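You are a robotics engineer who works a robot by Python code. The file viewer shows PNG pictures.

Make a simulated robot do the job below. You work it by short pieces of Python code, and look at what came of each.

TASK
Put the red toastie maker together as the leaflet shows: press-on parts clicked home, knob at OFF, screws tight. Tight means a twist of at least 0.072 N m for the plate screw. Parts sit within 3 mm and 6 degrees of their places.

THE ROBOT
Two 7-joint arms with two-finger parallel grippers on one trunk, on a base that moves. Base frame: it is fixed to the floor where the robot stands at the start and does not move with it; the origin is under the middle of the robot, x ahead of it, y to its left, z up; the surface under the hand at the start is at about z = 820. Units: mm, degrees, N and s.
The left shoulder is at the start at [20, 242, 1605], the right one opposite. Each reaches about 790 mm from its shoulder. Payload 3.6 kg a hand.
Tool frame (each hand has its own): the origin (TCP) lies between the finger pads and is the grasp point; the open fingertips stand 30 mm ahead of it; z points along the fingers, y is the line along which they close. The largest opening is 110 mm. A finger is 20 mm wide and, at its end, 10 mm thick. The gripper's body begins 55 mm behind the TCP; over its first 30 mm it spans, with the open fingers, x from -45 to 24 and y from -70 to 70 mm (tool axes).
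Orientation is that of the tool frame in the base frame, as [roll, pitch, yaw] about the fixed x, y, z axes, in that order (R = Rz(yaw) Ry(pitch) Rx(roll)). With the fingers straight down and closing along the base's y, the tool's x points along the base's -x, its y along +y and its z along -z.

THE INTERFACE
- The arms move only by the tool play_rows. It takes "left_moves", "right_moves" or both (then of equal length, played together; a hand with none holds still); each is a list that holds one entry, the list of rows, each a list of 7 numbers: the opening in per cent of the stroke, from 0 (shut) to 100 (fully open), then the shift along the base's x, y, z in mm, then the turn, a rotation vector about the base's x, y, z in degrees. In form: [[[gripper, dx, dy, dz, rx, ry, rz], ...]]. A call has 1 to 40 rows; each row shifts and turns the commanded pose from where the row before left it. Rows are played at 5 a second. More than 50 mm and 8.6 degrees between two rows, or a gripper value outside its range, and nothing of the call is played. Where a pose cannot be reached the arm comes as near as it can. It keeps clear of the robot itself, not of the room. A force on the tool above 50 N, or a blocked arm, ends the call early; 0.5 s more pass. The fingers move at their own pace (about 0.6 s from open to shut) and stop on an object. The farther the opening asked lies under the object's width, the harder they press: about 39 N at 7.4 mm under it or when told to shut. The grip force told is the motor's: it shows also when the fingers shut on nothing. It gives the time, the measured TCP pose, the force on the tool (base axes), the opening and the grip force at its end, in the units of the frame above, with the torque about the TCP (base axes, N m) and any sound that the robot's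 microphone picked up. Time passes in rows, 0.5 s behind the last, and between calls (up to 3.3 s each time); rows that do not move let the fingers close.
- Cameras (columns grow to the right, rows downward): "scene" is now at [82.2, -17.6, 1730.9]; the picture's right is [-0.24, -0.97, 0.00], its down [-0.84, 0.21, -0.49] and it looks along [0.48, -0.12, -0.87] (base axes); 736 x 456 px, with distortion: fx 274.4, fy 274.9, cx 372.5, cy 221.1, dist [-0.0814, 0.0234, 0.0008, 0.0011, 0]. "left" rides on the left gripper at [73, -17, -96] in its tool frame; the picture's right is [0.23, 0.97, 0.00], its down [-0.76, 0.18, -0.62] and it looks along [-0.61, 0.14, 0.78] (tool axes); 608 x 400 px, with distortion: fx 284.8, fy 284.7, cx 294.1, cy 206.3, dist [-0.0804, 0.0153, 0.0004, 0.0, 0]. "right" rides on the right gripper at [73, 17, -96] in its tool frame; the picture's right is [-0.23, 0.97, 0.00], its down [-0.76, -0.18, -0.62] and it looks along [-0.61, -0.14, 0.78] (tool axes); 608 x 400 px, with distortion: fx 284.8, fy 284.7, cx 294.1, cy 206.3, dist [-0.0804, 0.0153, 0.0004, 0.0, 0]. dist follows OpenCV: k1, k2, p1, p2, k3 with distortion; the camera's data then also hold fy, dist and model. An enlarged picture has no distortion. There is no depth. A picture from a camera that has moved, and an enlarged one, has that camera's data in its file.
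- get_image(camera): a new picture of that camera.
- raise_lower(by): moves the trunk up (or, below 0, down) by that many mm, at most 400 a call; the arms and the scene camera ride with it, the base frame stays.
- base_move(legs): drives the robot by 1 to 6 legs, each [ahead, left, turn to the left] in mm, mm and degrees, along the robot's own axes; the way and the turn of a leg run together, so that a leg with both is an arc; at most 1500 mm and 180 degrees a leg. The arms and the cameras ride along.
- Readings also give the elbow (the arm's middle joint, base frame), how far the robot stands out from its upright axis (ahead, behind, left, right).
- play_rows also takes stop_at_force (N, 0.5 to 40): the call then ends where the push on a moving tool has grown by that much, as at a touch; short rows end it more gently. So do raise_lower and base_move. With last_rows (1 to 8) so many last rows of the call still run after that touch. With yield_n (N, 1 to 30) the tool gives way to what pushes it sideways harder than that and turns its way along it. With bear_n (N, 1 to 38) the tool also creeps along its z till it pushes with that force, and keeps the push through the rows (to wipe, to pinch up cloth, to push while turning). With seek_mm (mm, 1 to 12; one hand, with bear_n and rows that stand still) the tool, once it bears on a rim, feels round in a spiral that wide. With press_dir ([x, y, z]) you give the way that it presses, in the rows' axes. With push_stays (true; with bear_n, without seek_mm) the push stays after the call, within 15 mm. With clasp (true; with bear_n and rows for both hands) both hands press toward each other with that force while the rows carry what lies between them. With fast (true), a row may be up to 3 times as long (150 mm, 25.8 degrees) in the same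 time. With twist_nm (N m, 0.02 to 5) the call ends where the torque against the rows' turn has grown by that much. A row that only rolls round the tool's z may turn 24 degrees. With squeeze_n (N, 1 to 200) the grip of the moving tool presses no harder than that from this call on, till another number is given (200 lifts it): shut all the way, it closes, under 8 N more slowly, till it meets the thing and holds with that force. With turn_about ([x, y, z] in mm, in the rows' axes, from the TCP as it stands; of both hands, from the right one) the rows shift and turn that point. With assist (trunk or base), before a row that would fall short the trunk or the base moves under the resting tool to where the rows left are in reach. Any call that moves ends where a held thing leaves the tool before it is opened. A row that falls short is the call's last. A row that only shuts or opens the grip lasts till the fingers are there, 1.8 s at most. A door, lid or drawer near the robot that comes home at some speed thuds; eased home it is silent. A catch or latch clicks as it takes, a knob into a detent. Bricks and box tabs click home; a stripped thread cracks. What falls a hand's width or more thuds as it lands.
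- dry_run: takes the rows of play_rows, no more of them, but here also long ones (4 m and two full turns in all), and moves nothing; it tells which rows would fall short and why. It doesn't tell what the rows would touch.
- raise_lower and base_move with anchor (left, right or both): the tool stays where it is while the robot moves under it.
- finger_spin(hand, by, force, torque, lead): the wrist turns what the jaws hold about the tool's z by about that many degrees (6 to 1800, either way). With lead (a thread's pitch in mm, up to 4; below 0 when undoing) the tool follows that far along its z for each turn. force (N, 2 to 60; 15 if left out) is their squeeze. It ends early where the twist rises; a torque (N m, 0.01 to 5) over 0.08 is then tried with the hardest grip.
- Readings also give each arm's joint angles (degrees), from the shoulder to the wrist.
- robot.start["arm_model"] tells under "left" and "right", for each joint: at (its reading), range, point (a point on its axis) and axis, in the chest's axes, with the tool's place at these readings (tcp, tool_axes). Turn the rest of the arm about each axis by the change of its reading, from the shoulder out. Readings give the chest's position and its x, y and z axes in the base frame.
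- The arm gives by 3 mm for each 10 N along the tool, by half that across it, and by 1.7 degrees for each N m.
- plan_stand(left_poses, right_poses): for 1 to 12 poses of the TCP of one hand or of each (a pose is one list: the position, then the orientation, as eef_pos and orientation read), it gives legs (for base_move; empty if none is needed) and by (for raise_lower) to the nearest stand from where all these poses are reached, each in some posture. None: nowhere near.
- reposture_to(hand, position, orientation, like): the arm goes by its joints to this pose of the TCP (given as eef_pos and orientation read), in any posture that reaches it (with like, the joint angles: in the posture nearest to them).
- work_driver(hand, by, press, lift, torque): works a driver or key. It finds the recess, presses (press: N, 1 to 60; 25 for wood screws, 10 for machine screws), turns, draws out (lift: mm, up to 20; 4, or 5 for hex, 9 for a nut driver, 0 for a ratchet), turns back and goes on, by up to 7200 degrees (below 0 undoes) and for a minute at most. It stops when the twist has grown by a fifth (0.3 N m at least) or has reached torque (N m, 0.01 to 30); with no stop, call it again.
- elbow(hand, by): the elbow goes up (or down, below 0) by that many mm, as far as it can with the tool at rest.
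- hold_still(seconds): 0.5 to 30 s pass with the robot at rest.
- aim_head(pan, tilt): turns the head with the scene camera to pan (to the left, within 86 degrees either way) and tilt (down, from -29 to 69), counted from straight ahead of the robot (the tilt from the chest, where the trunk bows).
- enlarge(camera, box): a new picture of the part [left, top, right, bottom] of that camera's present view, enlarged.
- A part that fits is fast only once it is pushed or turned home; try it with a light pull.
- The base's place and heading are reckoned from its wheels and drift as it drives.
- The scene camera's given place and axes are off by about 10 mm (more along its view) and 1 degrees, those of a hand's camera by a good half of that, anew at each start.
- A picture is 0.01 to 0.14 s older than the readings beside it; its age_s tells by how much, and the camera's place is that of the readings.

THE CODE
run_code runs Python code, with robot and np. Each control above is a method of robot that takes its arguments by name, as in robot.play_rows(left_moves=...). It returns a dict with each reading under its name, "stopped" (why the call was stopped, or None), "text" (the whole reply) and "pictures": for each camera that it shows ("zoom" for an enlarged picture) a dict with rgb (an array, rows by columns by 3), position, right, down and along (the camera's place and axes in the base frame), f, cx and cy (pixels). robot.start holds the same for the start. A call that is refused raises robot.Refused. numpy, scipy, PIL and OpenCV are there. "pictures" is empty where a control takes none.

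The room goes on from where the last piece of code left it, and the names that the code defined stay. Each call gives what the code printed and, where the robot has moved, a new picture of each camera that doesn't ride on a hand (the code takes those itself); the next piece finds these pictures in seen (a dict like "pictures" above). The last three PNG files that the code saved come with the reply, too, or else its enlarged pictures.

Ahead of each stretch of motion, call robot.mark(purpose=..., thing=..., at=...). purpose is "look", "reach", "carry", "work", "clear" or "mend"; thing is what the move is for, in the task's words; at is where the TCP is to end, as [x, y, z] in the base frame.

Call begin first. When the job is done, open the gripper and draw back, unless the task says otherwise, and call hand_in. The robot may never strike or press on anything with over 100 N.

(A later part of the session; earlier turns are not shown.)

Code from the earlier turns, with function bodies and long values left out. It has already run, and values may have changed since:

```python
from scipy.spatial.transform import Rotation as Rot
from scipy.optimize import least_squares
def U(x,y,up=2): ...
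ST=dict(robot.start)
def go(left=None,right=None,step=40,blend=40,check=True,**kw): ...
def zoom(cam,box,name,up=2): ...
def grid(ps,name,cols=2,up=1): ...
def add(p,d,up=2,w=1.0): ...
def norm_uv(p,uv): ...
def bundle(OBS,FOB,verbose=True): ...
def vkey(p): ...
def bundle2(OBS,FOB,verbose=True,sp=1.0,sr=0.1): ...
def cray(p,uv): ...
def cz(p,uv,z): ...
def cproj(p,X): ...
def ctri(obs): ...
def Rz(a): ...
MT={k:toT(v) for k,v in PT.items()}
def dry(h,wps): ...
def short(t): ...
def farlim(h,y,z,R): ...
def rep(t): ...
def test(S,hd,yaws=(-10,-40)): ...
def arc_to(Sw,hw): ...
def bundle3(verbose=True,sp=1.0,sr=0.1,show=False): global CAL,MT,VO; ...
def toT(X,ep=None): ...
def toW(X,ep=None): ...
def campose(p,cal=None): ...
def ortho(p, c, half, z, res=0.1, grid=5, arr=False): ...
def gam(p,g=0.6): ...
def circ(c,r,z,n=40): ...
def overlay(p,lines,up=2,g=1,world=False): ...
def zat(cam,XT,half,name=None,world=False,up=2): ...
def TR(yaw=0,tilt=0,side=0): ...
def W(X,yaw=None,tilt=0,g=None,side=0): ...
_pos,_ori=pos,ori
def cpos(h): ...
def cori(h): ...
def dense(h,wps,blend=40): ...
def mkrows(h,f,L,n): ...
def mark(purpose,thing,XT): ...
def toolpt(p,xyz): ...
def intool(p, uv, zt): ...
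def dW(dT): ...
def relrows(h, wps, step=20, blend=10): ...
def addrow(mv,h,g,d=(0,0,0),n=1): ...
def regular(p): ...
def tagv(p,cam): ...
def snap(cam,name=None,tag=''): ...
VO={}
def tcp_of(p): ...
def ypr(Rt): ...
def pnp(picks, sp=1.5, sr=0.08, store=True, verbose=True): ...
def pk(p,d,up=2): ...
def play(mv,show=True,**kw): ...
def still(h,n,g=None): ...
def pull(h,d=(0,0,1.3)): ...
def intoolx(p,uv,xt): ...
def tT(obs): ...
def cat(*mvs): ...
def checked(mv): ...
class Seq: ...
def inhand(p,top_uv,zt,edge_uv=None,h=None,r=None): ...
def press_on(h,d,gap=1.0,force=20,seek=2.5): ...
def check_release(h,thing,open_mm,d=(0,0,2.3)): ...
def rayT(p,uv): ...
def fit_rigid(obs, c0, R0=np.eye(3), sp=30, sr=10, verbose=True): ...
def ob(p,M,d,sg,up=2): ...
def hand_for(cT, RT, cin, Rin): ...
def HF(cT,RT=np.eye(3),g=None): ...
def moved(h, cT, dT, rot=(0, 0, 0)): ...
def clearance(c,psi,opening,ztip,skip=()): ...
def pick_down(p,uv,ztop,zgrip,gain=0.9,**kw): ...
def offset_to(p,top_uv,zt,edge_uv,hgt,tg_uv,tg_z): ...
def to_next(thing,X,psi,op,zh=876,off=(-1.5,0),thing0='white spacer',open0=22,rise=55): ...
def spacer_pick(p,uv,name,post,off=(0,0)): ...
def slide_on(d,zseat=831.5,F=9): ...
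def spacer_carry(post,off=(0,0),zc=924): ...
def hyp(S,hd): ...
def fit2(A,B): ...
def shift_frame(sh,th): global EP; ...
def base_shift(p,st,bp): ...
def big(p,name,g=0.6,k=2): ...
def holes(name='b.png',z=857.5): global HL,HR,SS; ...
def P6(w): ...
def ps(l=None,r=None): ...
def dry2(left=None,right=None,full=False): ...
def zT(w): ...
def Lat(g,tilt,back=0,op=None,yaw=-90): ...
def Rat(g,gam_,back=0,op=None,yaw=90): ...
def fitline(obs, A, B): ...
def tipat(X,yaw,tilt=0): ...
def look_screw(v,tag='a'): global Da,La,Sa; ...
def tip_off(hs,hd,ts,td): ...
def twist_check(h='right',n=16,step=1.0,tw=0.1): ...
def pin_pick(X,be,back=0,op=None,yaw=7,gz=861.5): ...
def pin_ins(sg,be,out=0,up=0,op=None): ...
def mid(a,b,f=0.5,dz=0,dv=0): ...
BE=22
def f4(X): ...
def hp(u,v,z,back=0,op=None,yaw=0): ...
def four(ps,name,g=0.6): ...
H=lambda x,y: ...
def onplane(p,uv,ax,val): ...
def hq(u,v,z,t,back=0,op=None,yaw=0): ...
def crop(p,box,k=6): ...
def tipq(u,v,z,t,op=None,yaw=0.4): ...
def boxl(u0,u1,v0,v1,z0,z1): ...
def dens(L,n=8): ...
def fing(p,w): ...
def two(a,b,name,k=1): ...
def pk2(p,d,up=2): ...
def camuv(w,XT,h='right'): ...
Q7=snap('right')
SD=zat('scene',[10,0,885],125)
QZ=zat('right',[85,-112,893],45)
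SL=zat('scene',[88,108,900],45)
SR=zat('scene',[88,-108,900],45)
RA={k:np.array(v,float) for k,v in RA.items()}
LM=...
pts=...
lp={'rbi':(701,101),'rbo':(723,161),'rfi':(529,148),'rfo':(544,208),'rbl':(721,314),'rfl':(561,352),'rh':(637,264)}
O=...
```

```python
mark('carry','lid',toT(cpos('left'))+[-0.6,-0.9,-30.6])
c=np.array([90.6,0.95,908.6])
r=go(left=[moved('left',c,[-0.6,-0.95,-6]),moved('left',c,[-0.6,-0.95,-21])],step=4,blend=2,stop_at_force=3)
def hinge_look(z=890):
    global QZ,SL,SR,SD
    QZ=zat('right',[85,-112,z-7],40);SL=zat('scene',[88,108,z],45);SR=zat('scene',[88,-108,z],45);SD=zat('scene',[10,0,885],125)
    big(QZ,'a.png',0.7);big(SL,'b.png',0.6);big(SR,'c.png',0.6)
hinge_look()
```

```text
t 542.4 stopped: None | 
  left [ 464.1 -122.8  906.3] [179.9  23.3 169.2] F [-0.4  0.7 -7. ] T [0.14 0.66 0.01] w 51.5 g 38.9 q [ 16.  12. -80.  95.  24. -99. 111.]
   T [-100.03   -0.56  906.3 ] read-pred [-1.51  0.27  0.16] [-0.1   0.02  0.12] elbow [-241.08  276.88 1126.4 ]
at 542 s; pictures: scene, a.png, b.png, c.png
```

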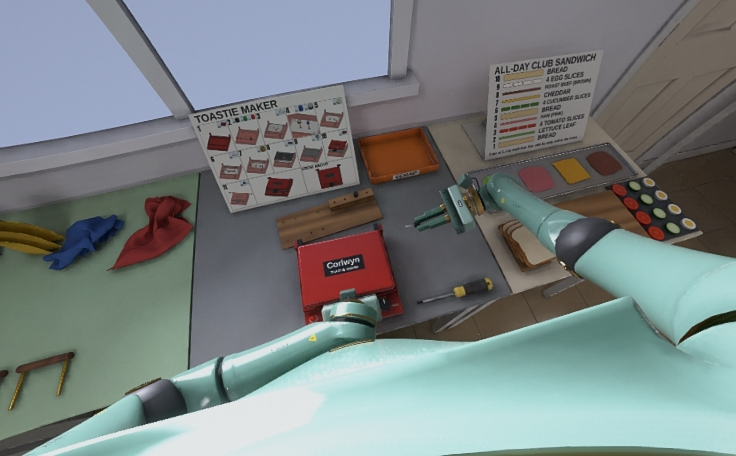

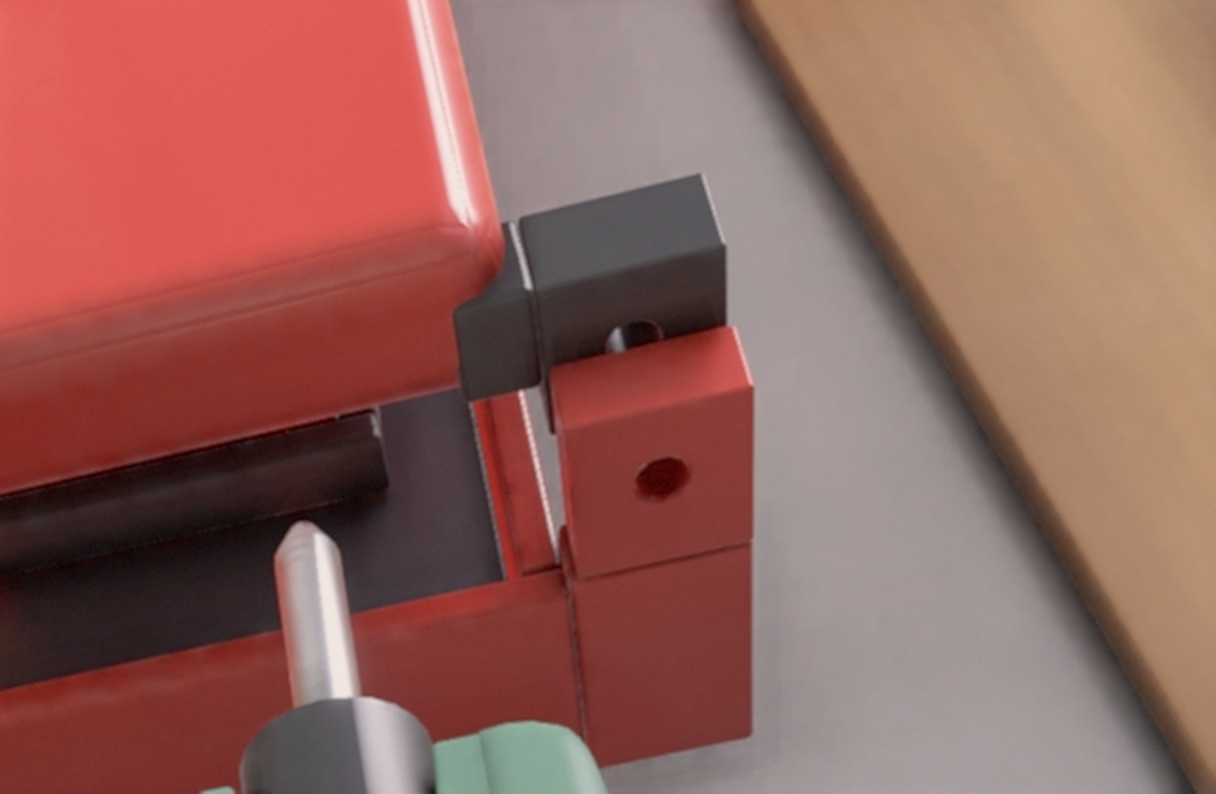

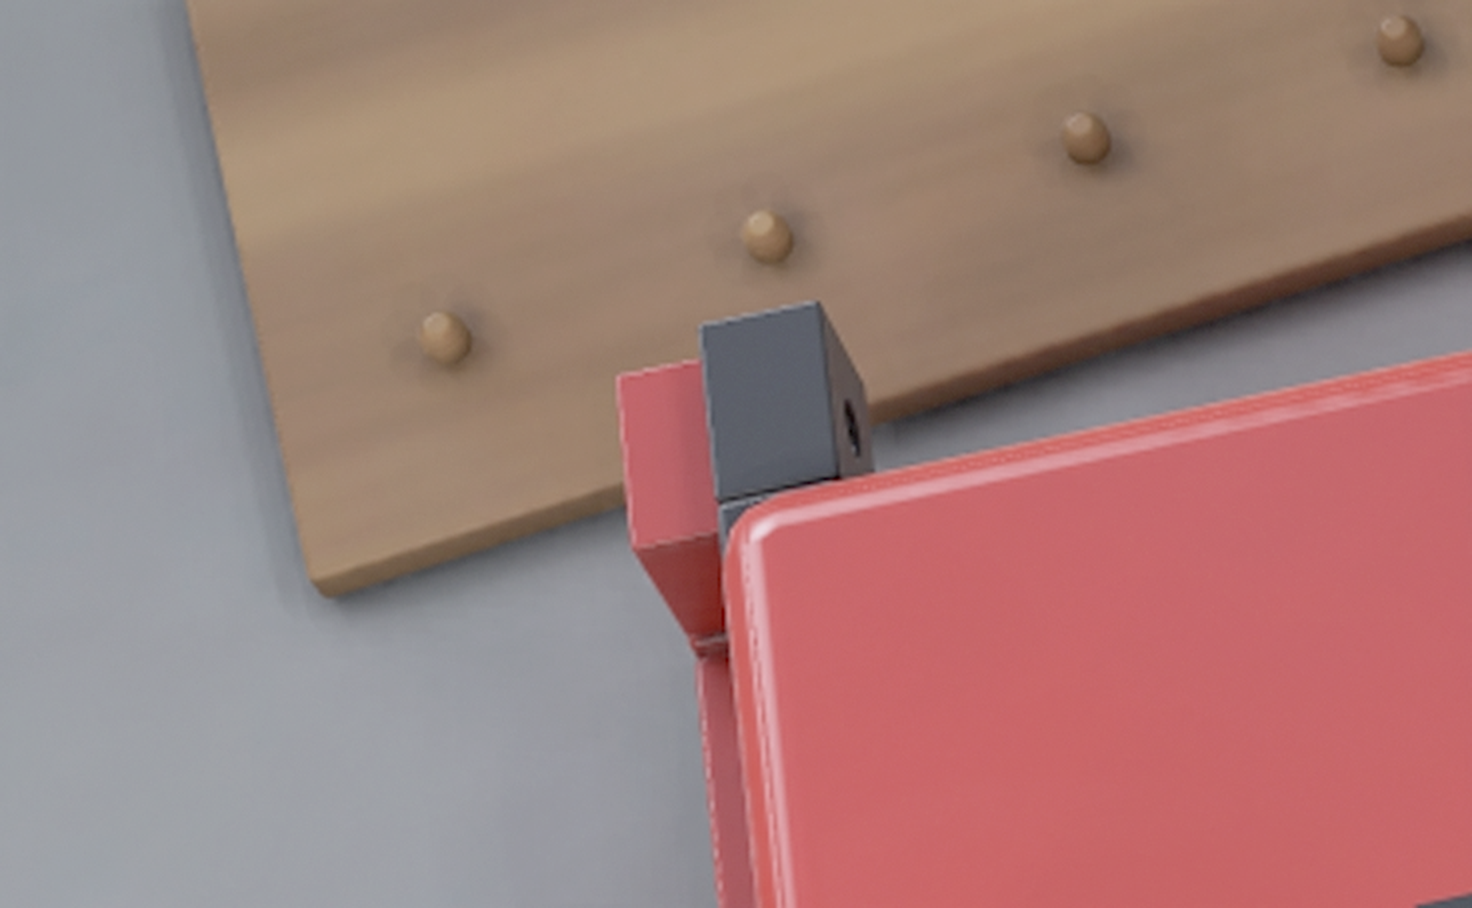

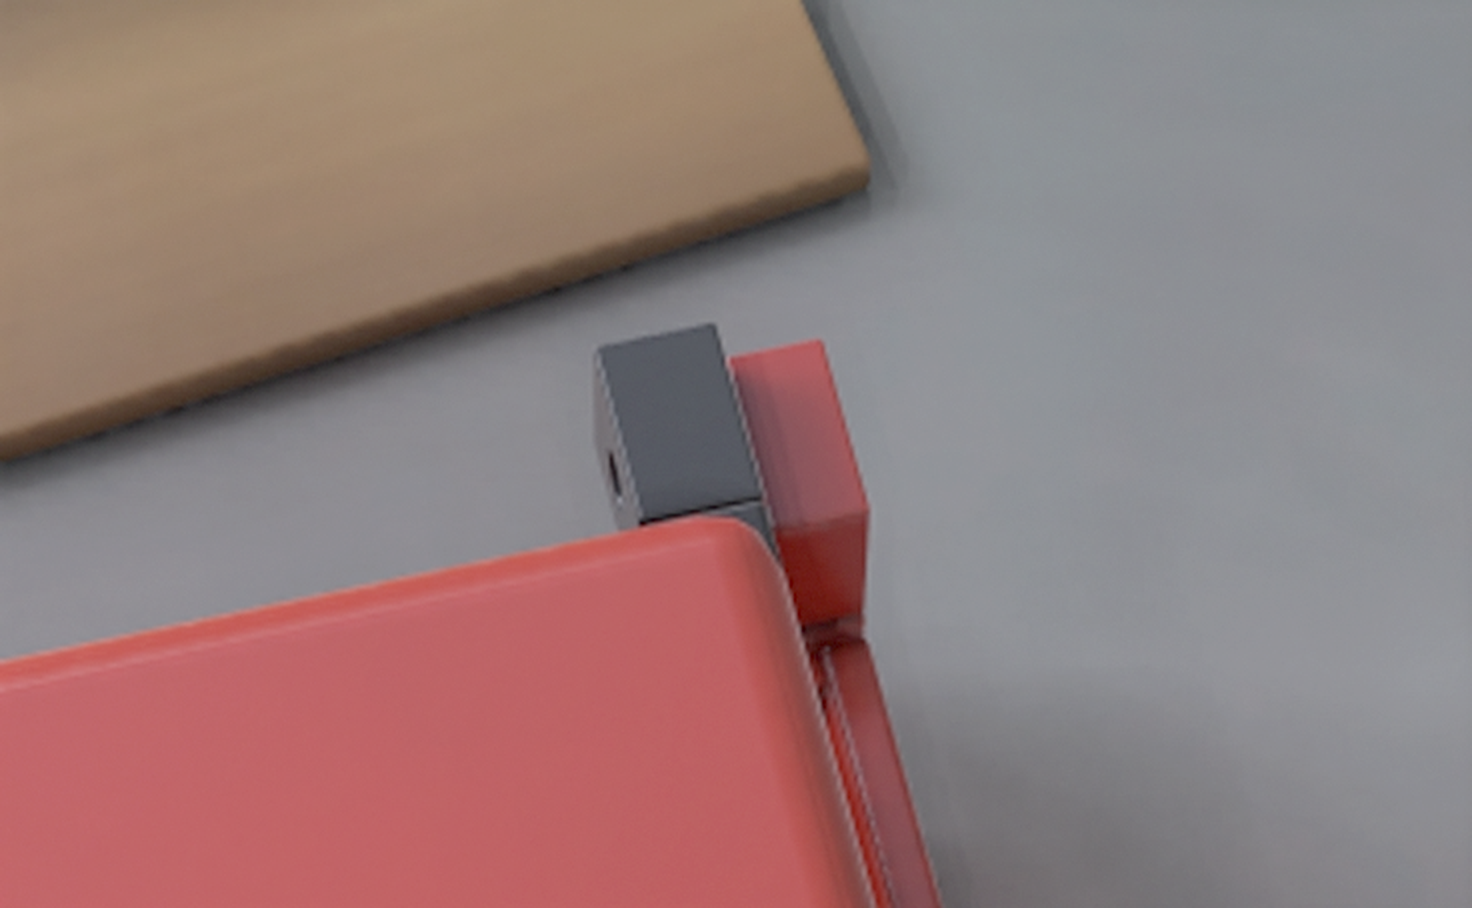

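```python
vq=VO[[k for k in VO if k[0]=='right'][-1]].copy()
pnp(pk2(QZ,{'RBi':(734,325),'RBo':(753,386),'RFi':(550,369),'RFo':(560,428),'RBl':(751,543),'RFl':(576,580),'RH':(663,479),'RP':(751,736)}),sp=3,sr=0.15)
pnp(pk2(SL,{'LBo':(616,377),'LFo':(634,548)})+pk2(SR,{'RBo':(822,340),'RFo':(868,511)}))
O=ob(QZ,LM,{'rbi':(702,173),'rbo':(726,244),'rfi':(518,220),'rfo':(535,288)},0.2)+ob(SL,LM,{'lbo':(700,326),'lbi':(818,301),'lfo':(719,501),'lfi':(838,476)},0.2)+ob(SR,LM,{'rbi':(597,349),'rbo':(716,323),'rfi':(640,522),'rfo':(762,498)},0.2)
cD,RD=fit_rigid(O,[90,0,888],sr=0.5)
```

```text
pnp [ 0.02 -0.12  0.05 -1.23 -2.5   1.4 ] res [-0.2 -0.9 -0.1  0.2 -1.7 -1.7  1.5  1.   0.8 -0.2  0.5  0.4 -1.9  1.5  0.3 -0.5]
pnp [-0.02  0.01  0.02 -0.72 -0.1   1.13] res [-0.2 -0.2 -0.4  1.3  0.1 -0.8  0.7  0.1]
rigid [ 88.95   0.27 887.64] rot [ 0.3  -0.05  0.22] res [1.1 1.9 0.8 1.5 0.5 1.3 0.5 1.5 2.3 1.4 0.4 1.1]
at 542 s; pictures: none, as the robot has not moved
```

```python
c=cD.copy()
r=go(left=[moved('left',c,[1.1,-0.1,-4],(0,0,-0.15)),moved('left',c,[1.1,-0.1,-11],(0,0,-0.15))],step=2.5,blend=2,stop_at_force=7)
hinge_look(885)
```

```text
t 544.0 stopped: None | 
  left [ 463.6 -122.4  896.3] [179.9  23.5 169.1] F [-1.5  0.8 -2.4] T [ 0.05  0.52 -0.05] w 51.5 g 38.5 q [ 17.  11. -81.  93.  23. -96. 111.]
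   T [-100.59   -0.26  896.3 ] read-pred [-3.17  0.17  1.16] [-0.14 -0.18  0.17] elbow [-239.98  274.85 1130.3 ]
at 544 s; pictures: scene, a.png, b.png, c.png
```

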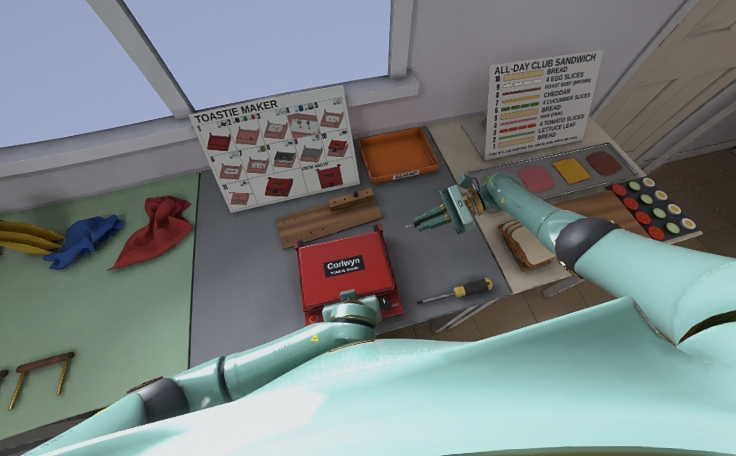

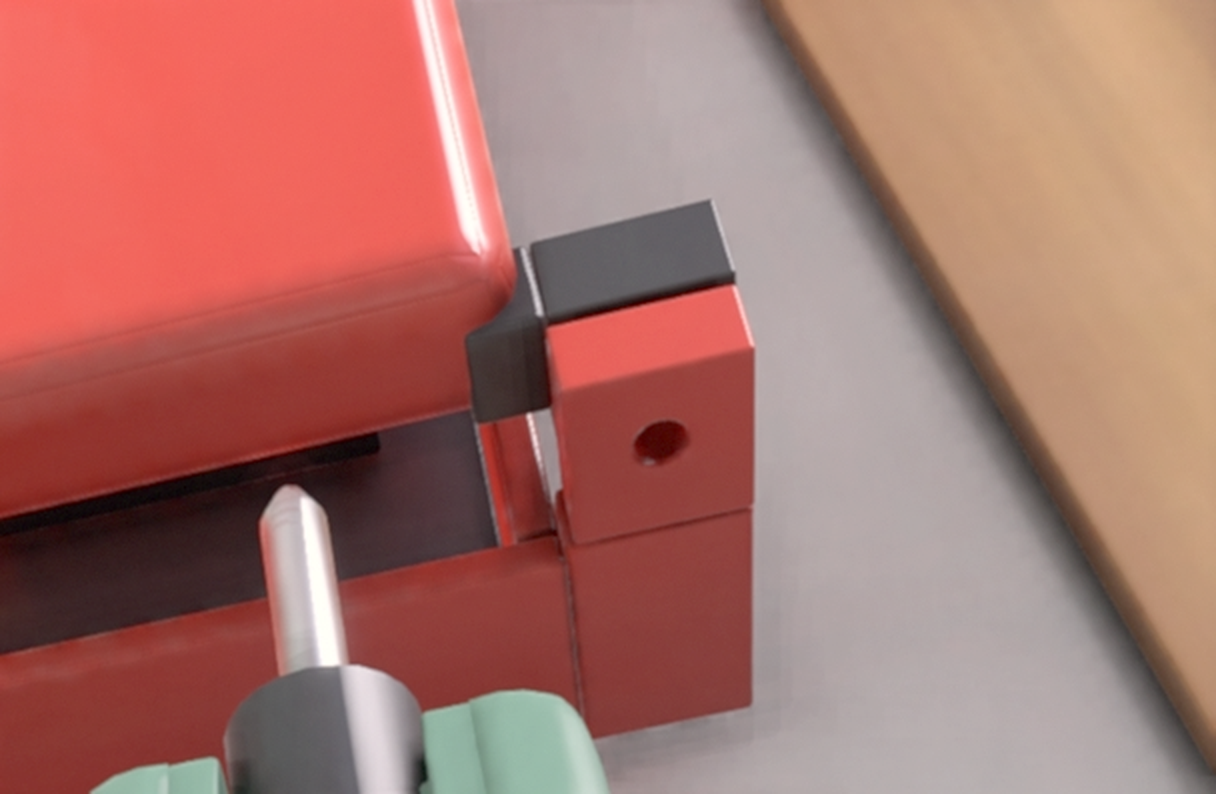

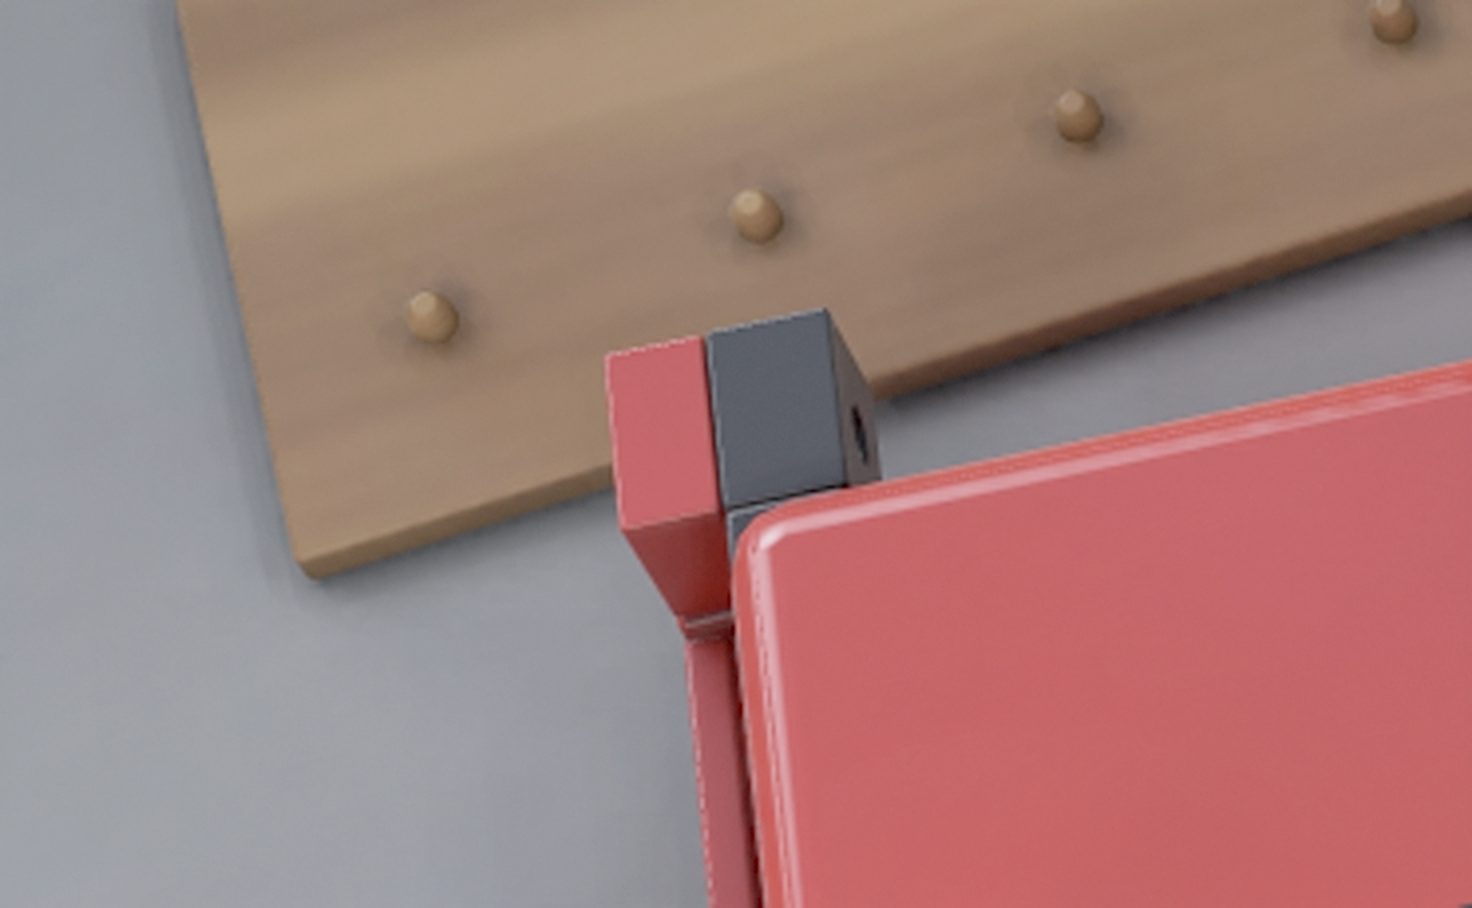

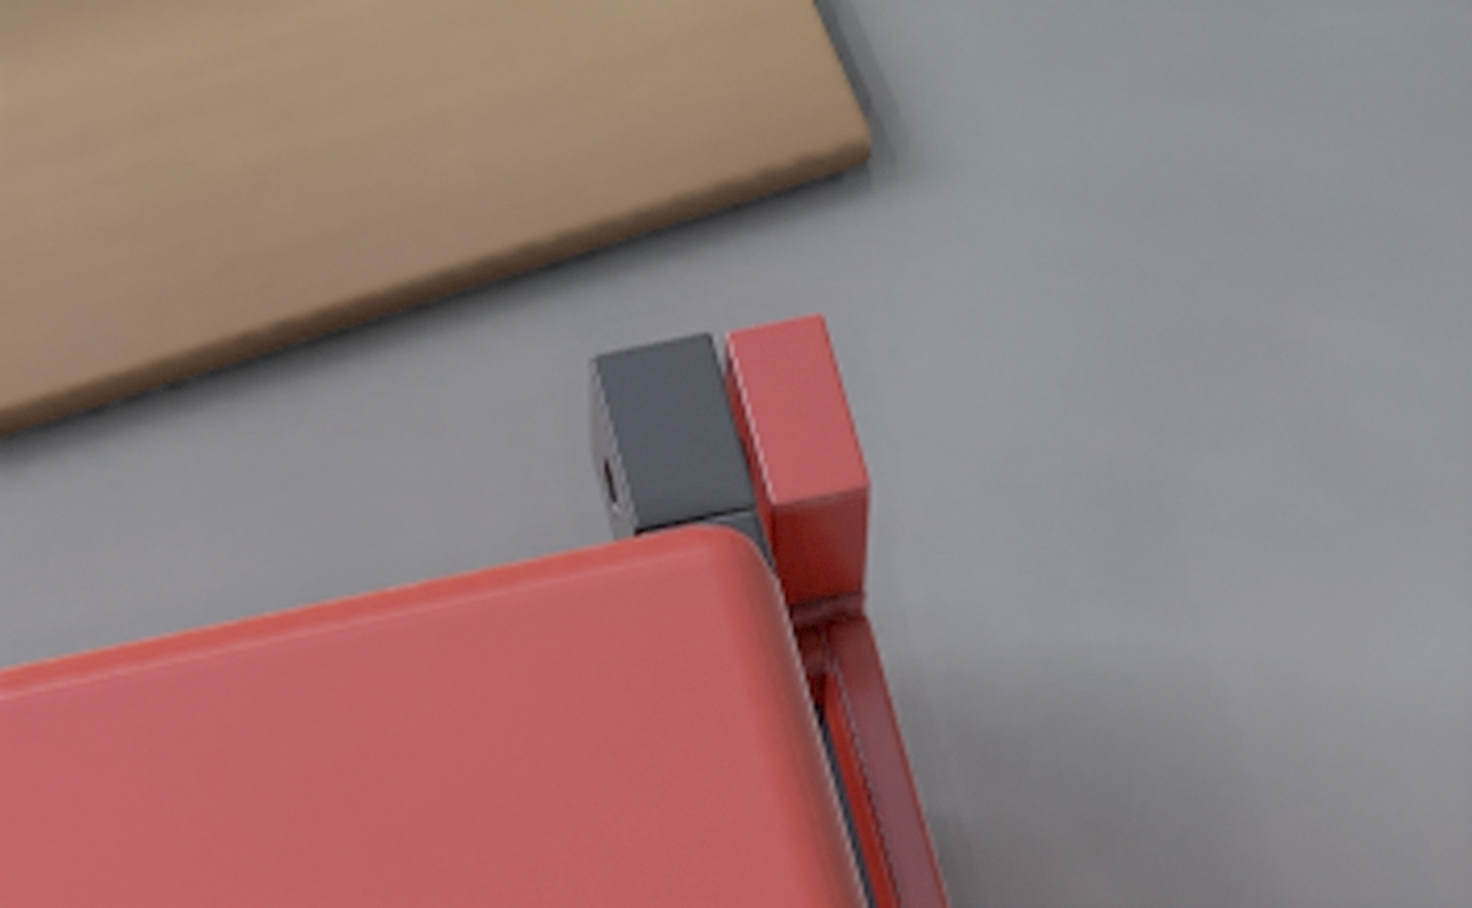

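```python
pnp(pk2(QZ,{'RBi':(735,283),'RBo':(755,346),'RFi':(547,327),'RFo':(559,390),'RBl':(752,507),'RFl':(574,546),'RH':(662,442),'RP':(751,705)}),sp=3,sr=0.15)
pnp(pk2(SL,{'LBo':(605,356),'LBi':(701,335),'LFo':(622,529),'LFi':(720,509)})+pk2(SR,{'RBo':(823,315),'RBi':(726,335),'RFo':(869,484),'RFi':(774,504)}))
O=ob(QZ,LM,{'rbi':(712,198),'rbo':(736,274),'rfi':(527,244),'rfo':(545,315)},0.2)+ob(SL,LM,{'lbo':(707,333),'lbi':(826,308),'lfo':(727,508),'lfi':(845,484)},0.2)+ob(SR,LM,{'rbi':(593,359),'rbo':(709,333),'rfi':(636,531),'rfo':(755,508)},0.2)
cD,RD=fit_rigid(O,[90,0,878],sr=0.5)
print([onplane(snap('right'),U(x,y,3),1,-106) for x,y in ((440,346),)])
big(snap('right'),'r.png',0.7,3);Z=zat('left',[-78,0,875],120,'a.png')
```

```text
pnp [ 0.02 -0.15  0.02 -1.52 -2.47  1.22] res [ 0.1 -0.4 -0.   0.4 -1.8 -0.5  0.4  0.5  1.2 -0.1 -0.1 -0.3 -1.5  1.1  0.8 -0.6]
pnp [-0.02  0.    0.02 -0.48 -0.08  0.53] res [-0.5 -0.4  0.5 -0.3 -0.5  0.9  0.4  0.7  0.1 -1.1 -0.4 -1.   0.8  0.4 -0.3  0.5]
rigid [ 89.96   0.53 878.62] rot [0.24 0.02 0.13] res [1.6 2.  0.8 0.9 0.2 0.7 0.9 1.3 2.  0.  0.4 1.1]
[array([ -74.48, -106.  ,  908.33])]
at 544 s; pictures: r.png, a.png
```

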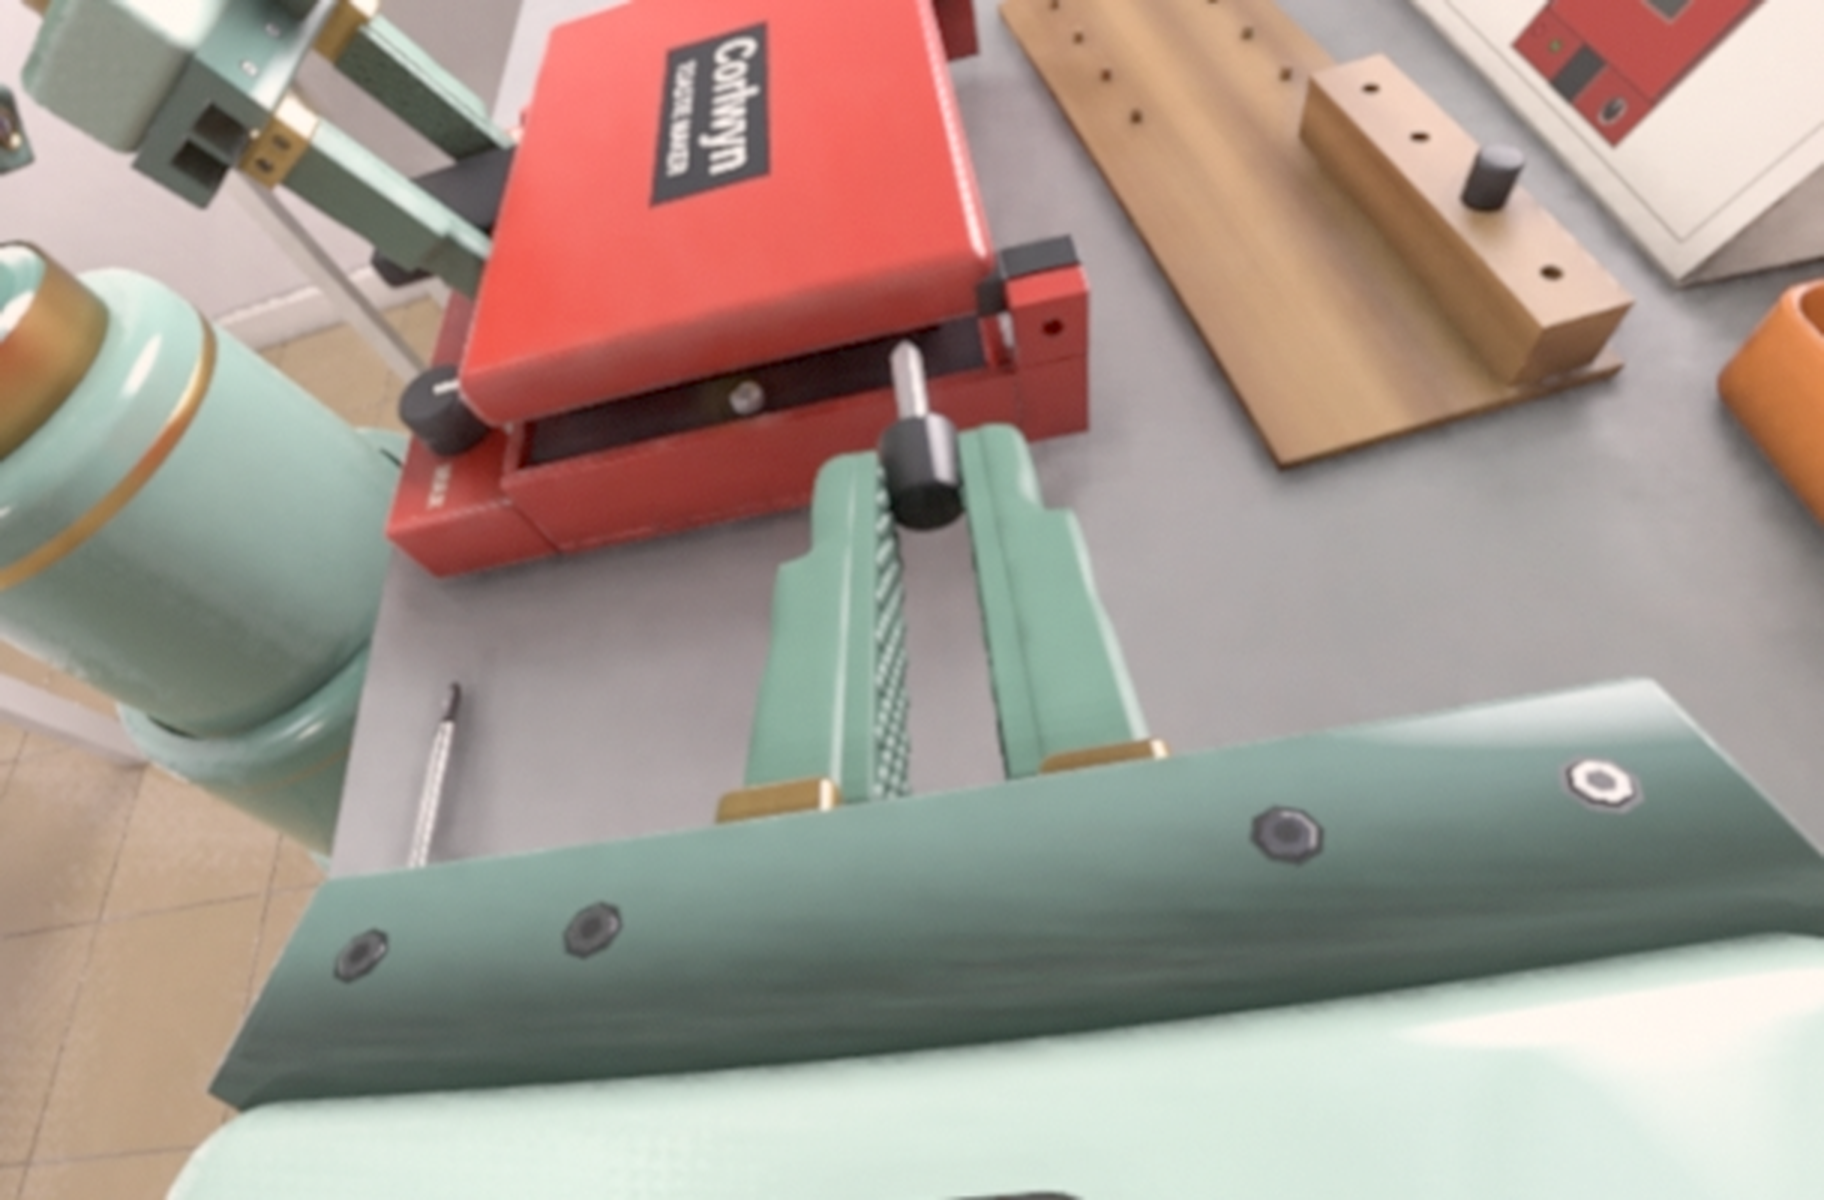

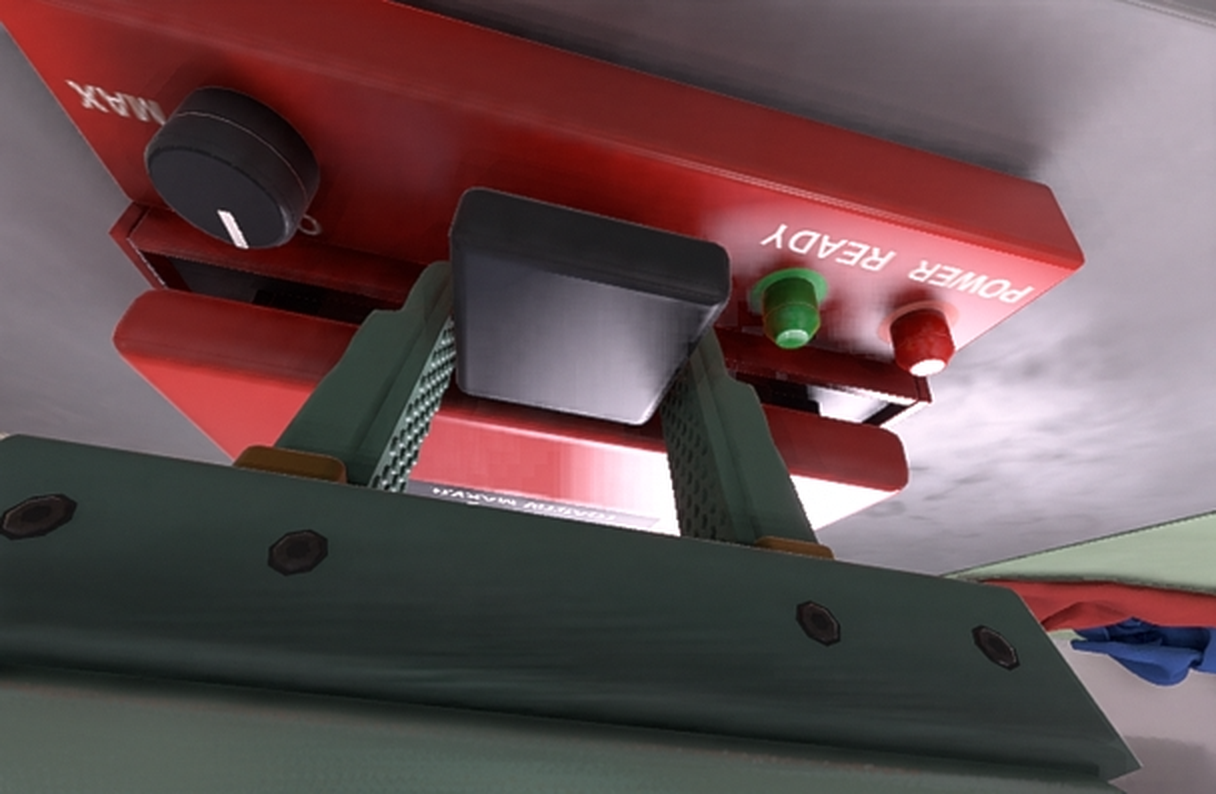

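```python
c=toT(cpos('left'))
w1=moved('left',c,[-0.4,0,-0.6],(0,1.0,0))
z=w1[1][:,2]
w2=(w1[0]-z*10+dW([-2,0,0]),w1[1],None);w3=(w1[0]-z*45+dW([-2,0,4]),w1[1],None)
mark('clear','lid',toT(w3[0]))
print(dry2(left=[w1,w2,w3]))
r=Seq('left').path([w1],step=1).grip(60).path([w2,w3],step=15,blend=4).run()
hinge_look(885)
```

```text
every row is in reach
rows 14
t 547.3 stopped: None | 
  left [ 446.6 -119.   940.3] [179.7  22.4 169.2] F [0.  0.4 0.4] T [ 0.    0.   -0.03] w 59.9 g 0.0 q [  13.   12.  -78.  103.   28. -109.  112.]
   T [-117.93   -0.11  940.3 ] read-pred [-1.03  0.4   0.13] [ 0.06 -0.11  0.35] elbow [-258.71  279.62 1122.  ]
at 547 s; pictures: scene, a.png, b.png, c.png
```

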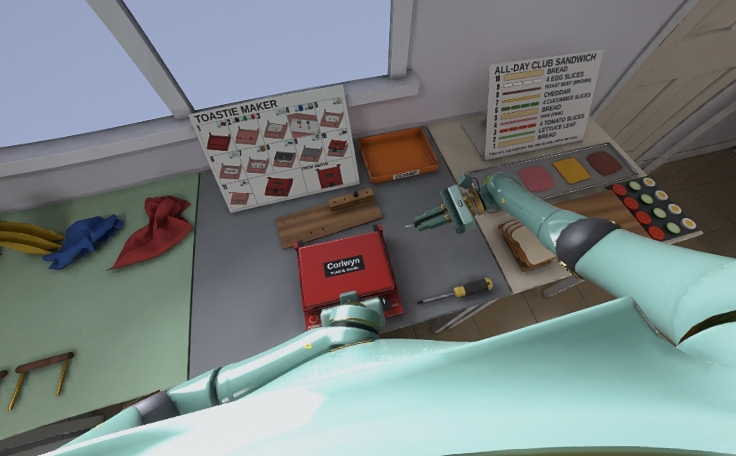

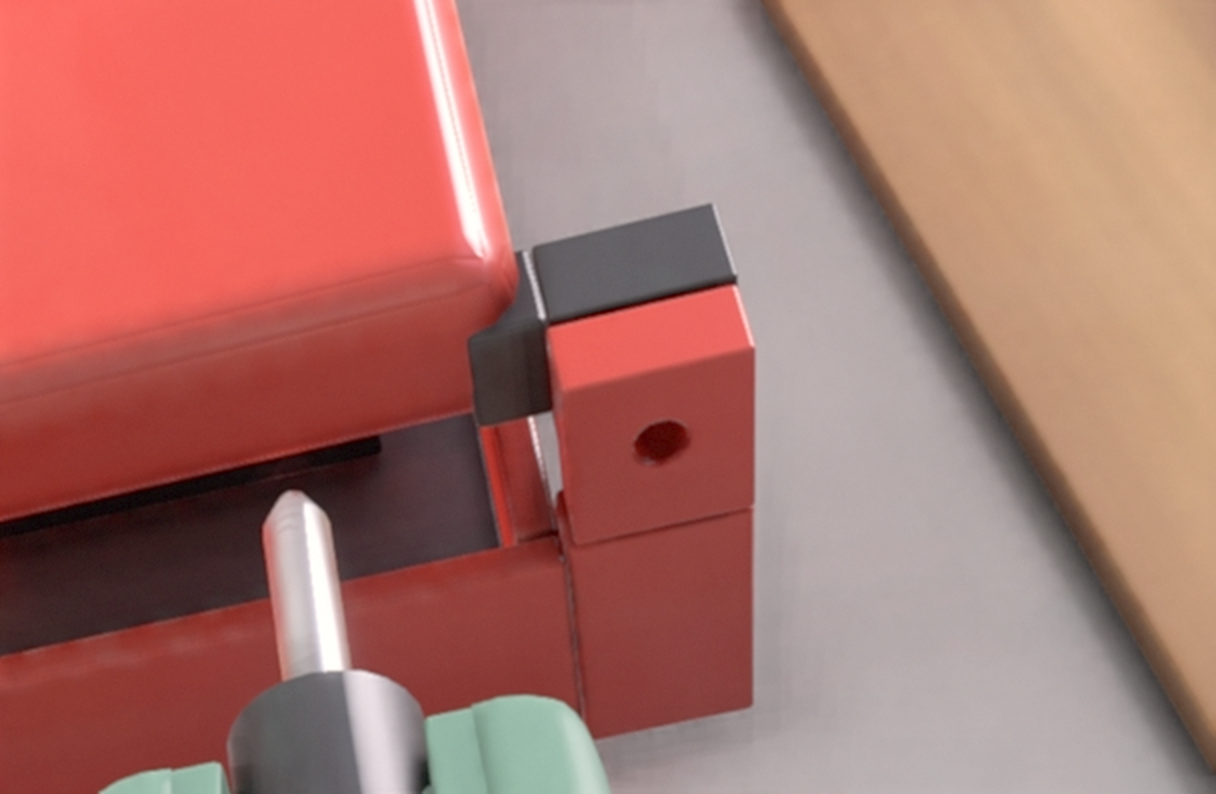

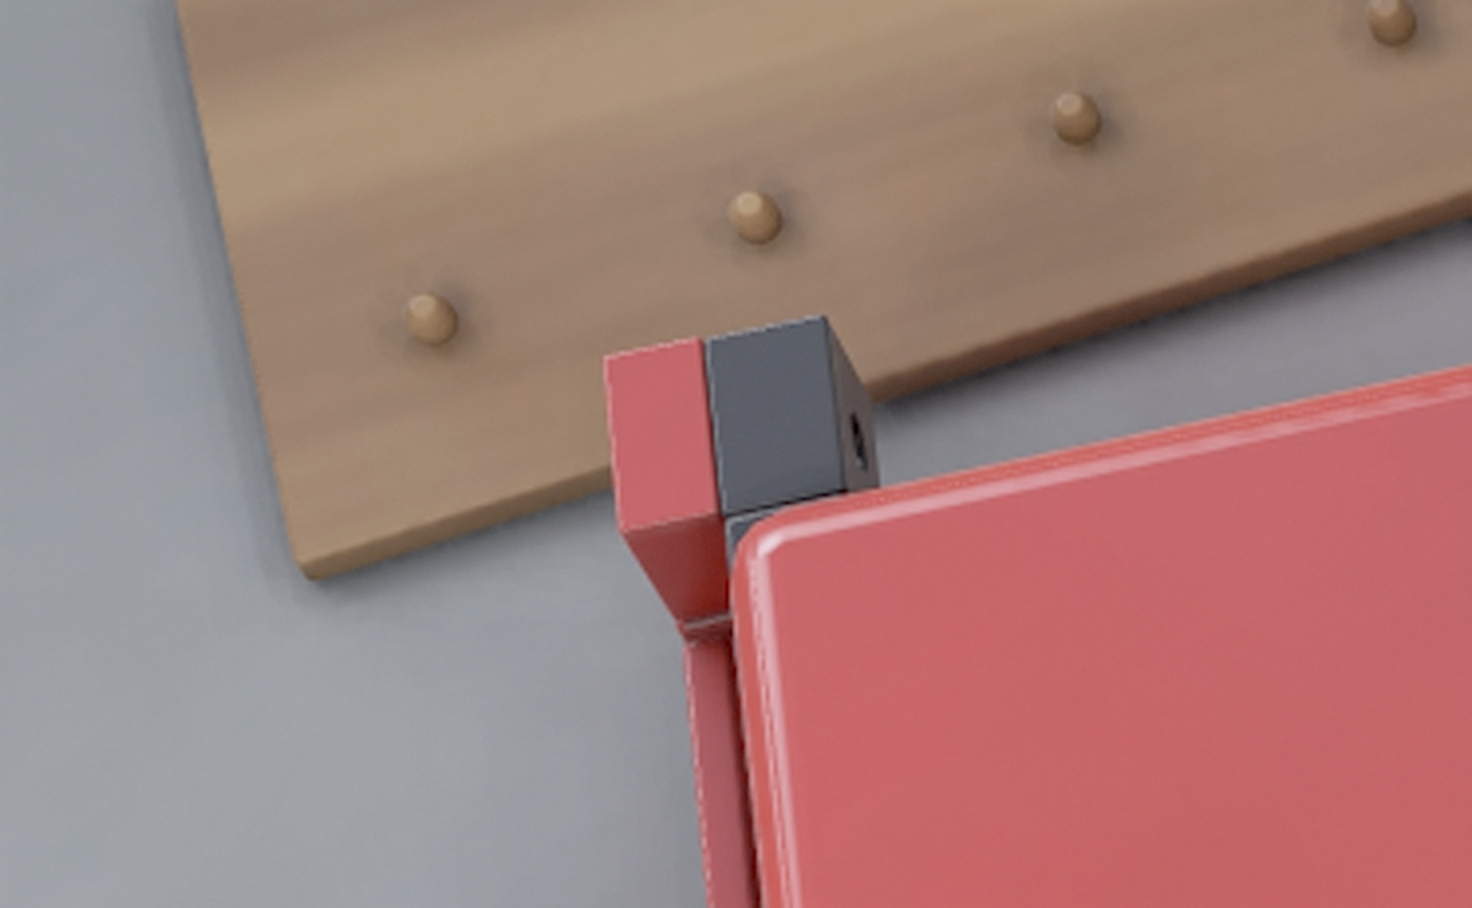

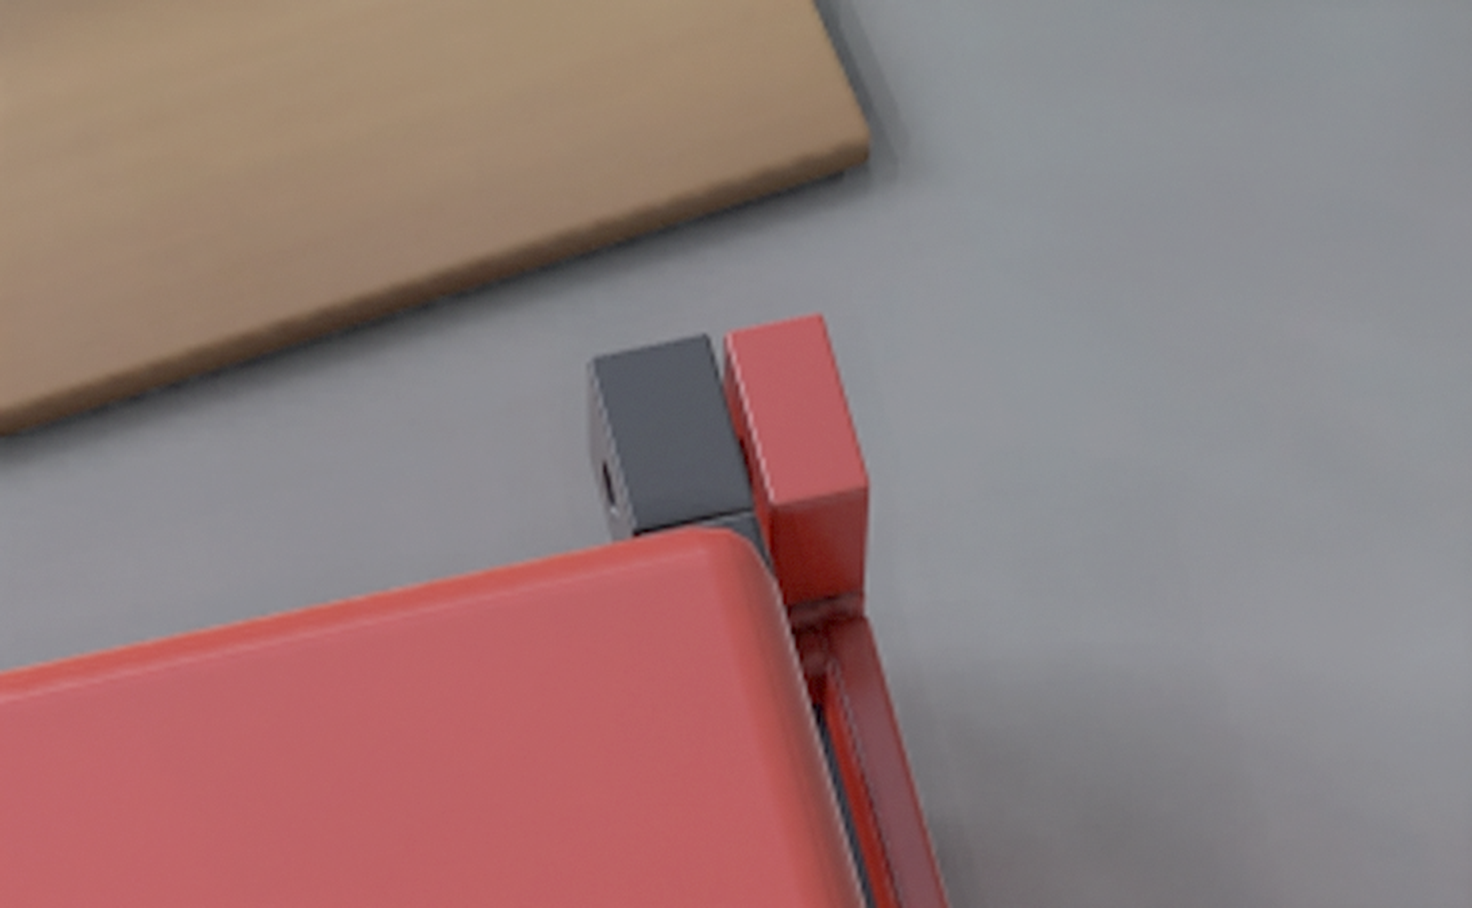

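```python
AM=robot.start['arm_model']
def fk(h,q):
    m=AM[h];R=np.eye(3);t=np.zeros(3);el=None;pts=[]
    for i in range(7):
        a=np.array(m['axis'][i]);p=np.array(m['point'][i]);pts.append(R@p+t)
        Ri=Rot.from_rotvec(a/np.linalg.norm(a)*(q[i]-m['at'][i]),degrees=True).as_matrix()
        t=R@(p-Ri@p)+t;R=R@Ri
    return R@np.array(m['tcp'])+t,R@np.array(m['tool_axes']).T,np.array(pts)
def chest_now(): return np.array(ST['chest position']),np.array(ST['chest axes']).T
for h in('left','right'):
    p,R,_=fk(h,ST[h+'_joint angles']);c,A=chest_now();print(h,c+A@p-_pos(h),np.degrees(Rot.from_matrix(A@R@_ori(h).T).as_rotvec()))
def stand(dx,dy,dth,z):
    x,y,th=ST['robot x, y, heading'];b=np.array([x,y,0])+Rz(th)@[dx,dy,0];th+=dth
    pit=np.interp(z,[1126,1226,1426],[10,6.6,1.0]);ah=np.interp(z,[1126,1226,1426],[62,41.6,6.7])
    return b+Rz(th)@[ah,0,0]+[0,0,z],Rz(th)@Rot.from_euler('y',pit,degrees=True).as_matrix()
def ik(h,w,st,q0,mg=4):
    c,A=st;P=(w[0]-c)@A;Rt=A.T@w[1];lo,hi=np.array(AM[h]['range']).T;lo=lo+mg;hi=hi-mg;lo[3]=14
    q0=np.clip(q0,lo+0.1,hi-0.1)
    def res(q):
        p,R,_=fk(h,q);return np.r_[p-P,np.degrees(Rot.from_matrix(R@Rt.T).as_rotvec())*3,(q-q0)*0.002]
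    s=least_squares(res,q0,bounds=(lo,hi),max_nfev=60);return s.x,np.linalg.norm(s.fun[:6])
qL=np.array(ST['left_joint angles']);qR=np.array(ST['right_joint angles'])
for stn in [(0,0,0,1226),(0,0,0,1126),(0,-75,0,1226),(0,-75,0,1176),(0,-120,0,1226),(0,0,-12,1226),(0,-60,-8,1226)]:
    st=stand(*stn);out=[]
    for be,yw in((22,-20),(22,0),(35,-20),(45,-25)):
        q,e=ik('left',pin_pick(MT['p1'],be,yaw=yw),st,np.array([70,10,-70,40,60,-90,90.]));out.append((be,yw,round(e),round(q[3])))
    q1,e1=ik('left',pin_ins(1,22,40),st,np.array([50,30,-35,55,144,-98,87.]));q2,e2=ik('right',pin_ins(-1,22,40),st,qR)
    print(stn,out,'insL',round(e1),q1.round(),'insR',round(e2),q2.round())
```

```text
left [ 0.12 -0.91 -0.4 ] [ 0.02 -0.   -0.06]
right [-0.28  0.53 -0.01] [-0.03  0.02  0.03]
(0, 0, 0, 1226) [(22, -20, 0, 52), (22, 0, 0, 46), (35, -20, 0, 67), (45, -25, 0, 75)] insL 0 [ 32.  45. -41.  83. 144. -78. 111.] insR 0 [ 22.  35. -18.  84. 134. -94. 123.]
(0, 0, 0, 1126) [(22, -20, 0, 69), (22, 0, 0, 65), (35, -20, 0, 83), (45, -25, 0, 91)] insL 0 [ 37.  56. -37. 102. 145. -74. 124.] insR 0 [ 23.  38.  -9. 103. 136. -99. 143.]
(0, -75, 0, 1226) [(22, -20, 0, 68), (22, 0, 0, 65), (35, -20, 0, 80), (45, -25, 0, 86)] insL 0 [ 32.  50. -38.  75. 153. -90. 107.] insR 0 [ 26.  35. -32.  89. 127. -78. 121.]
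(0, -75, 0, 1176) [(22, -20, 0, 77), (22, 0, 0, 74), (35, -20, 0, 88), (45, -25, 0, 94)] insL 0 [ 33.  57. -37.  86. 155. -86. 112.] insR 0 [ 24.  31. -20.  99. 123. -88. 136.]
(0, -120, 0, 1226) [(22, -20, 0, 75), (22, 0, 0, 73), (35, -20, 0, 86), (45, -25, 0, 90)] insL 0 [ 33.  52. -37.  68. 159. -98. 106.] insR 0 [ 28.  31. -37.  90. 122. -72. 123.]
(0, 0, -12, 1226) [(22, -20, 0, 73), (22, 0, 0, 69), (35, -20, 0, 84), (45, -25, 0, 90)] insL 0 [ 15.  64. -35.  93. 155. -64.  96.] insR 0 [ 41.  28. -41.  70. 138. -92. 117.]
(0, -60, -8, 1226) [(22, -20, 0, 78), (22, 0, 0, 75), (35, -20, 0, 88), (45, -25, 0, 93)] insL 0 [ 17.  60. -31.  84. 157. -80. 100.] insR 0 [ 36.  28. -41.  80. 131. -82. 120.]
at 547 s; pictures: none, as the robot has not moved
```

```python
def emu(wps,st):
    c,A=st;c0,A0=chest_now();M=A0@A.T
    return [(c0+M@(w[0]-c),M@w[1],None) for w in wps]
aL=(cpos('left'),cori('left'),None);aR=(cpos('right'),cori('right'),None)
for z in (1226,1190):
  st=stand(0,0,0,z)
  for yw in (-15,):
    pk_=pin_pick(MT['p1'],BE,yaw=yw);pre=pin_pick(MT['p1'],BE,40,yaw=yw);up=(pk_[0]+[0,0,45],pk_[1],None)
    wm=W([70,-15,955],yw/2,22);ins=pin_ins(1,BE,45,10)
    m1=mid(up,ins,0.5,45,0)
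    L=[wm]+emu([wm,pre,pk_,up,m1,ins,pin_ins(1,BE,0)],st)
    print(z,yw,dry2(left=L,full=True))
  print(dry2(right=emu([aR,pin_ins(-1,BE,45),pin_ins(-1,BE,-3)],st),full=True))
print(ik('left',pk_,stand(0,0,0,1226),np.array([70,10,-70,40,60,-90,90.])))
```

```text
1226 -15 every row is in reach
every row is in reach
1190 -15 every row is in reach
every row is in reach
(array([ 71.16,  -7.83, -78.52,  51.35,  69.19, -82.26,  69.3 ]), np.float64(0.0005688685498539581))
at 547 s; pictures: scene
```

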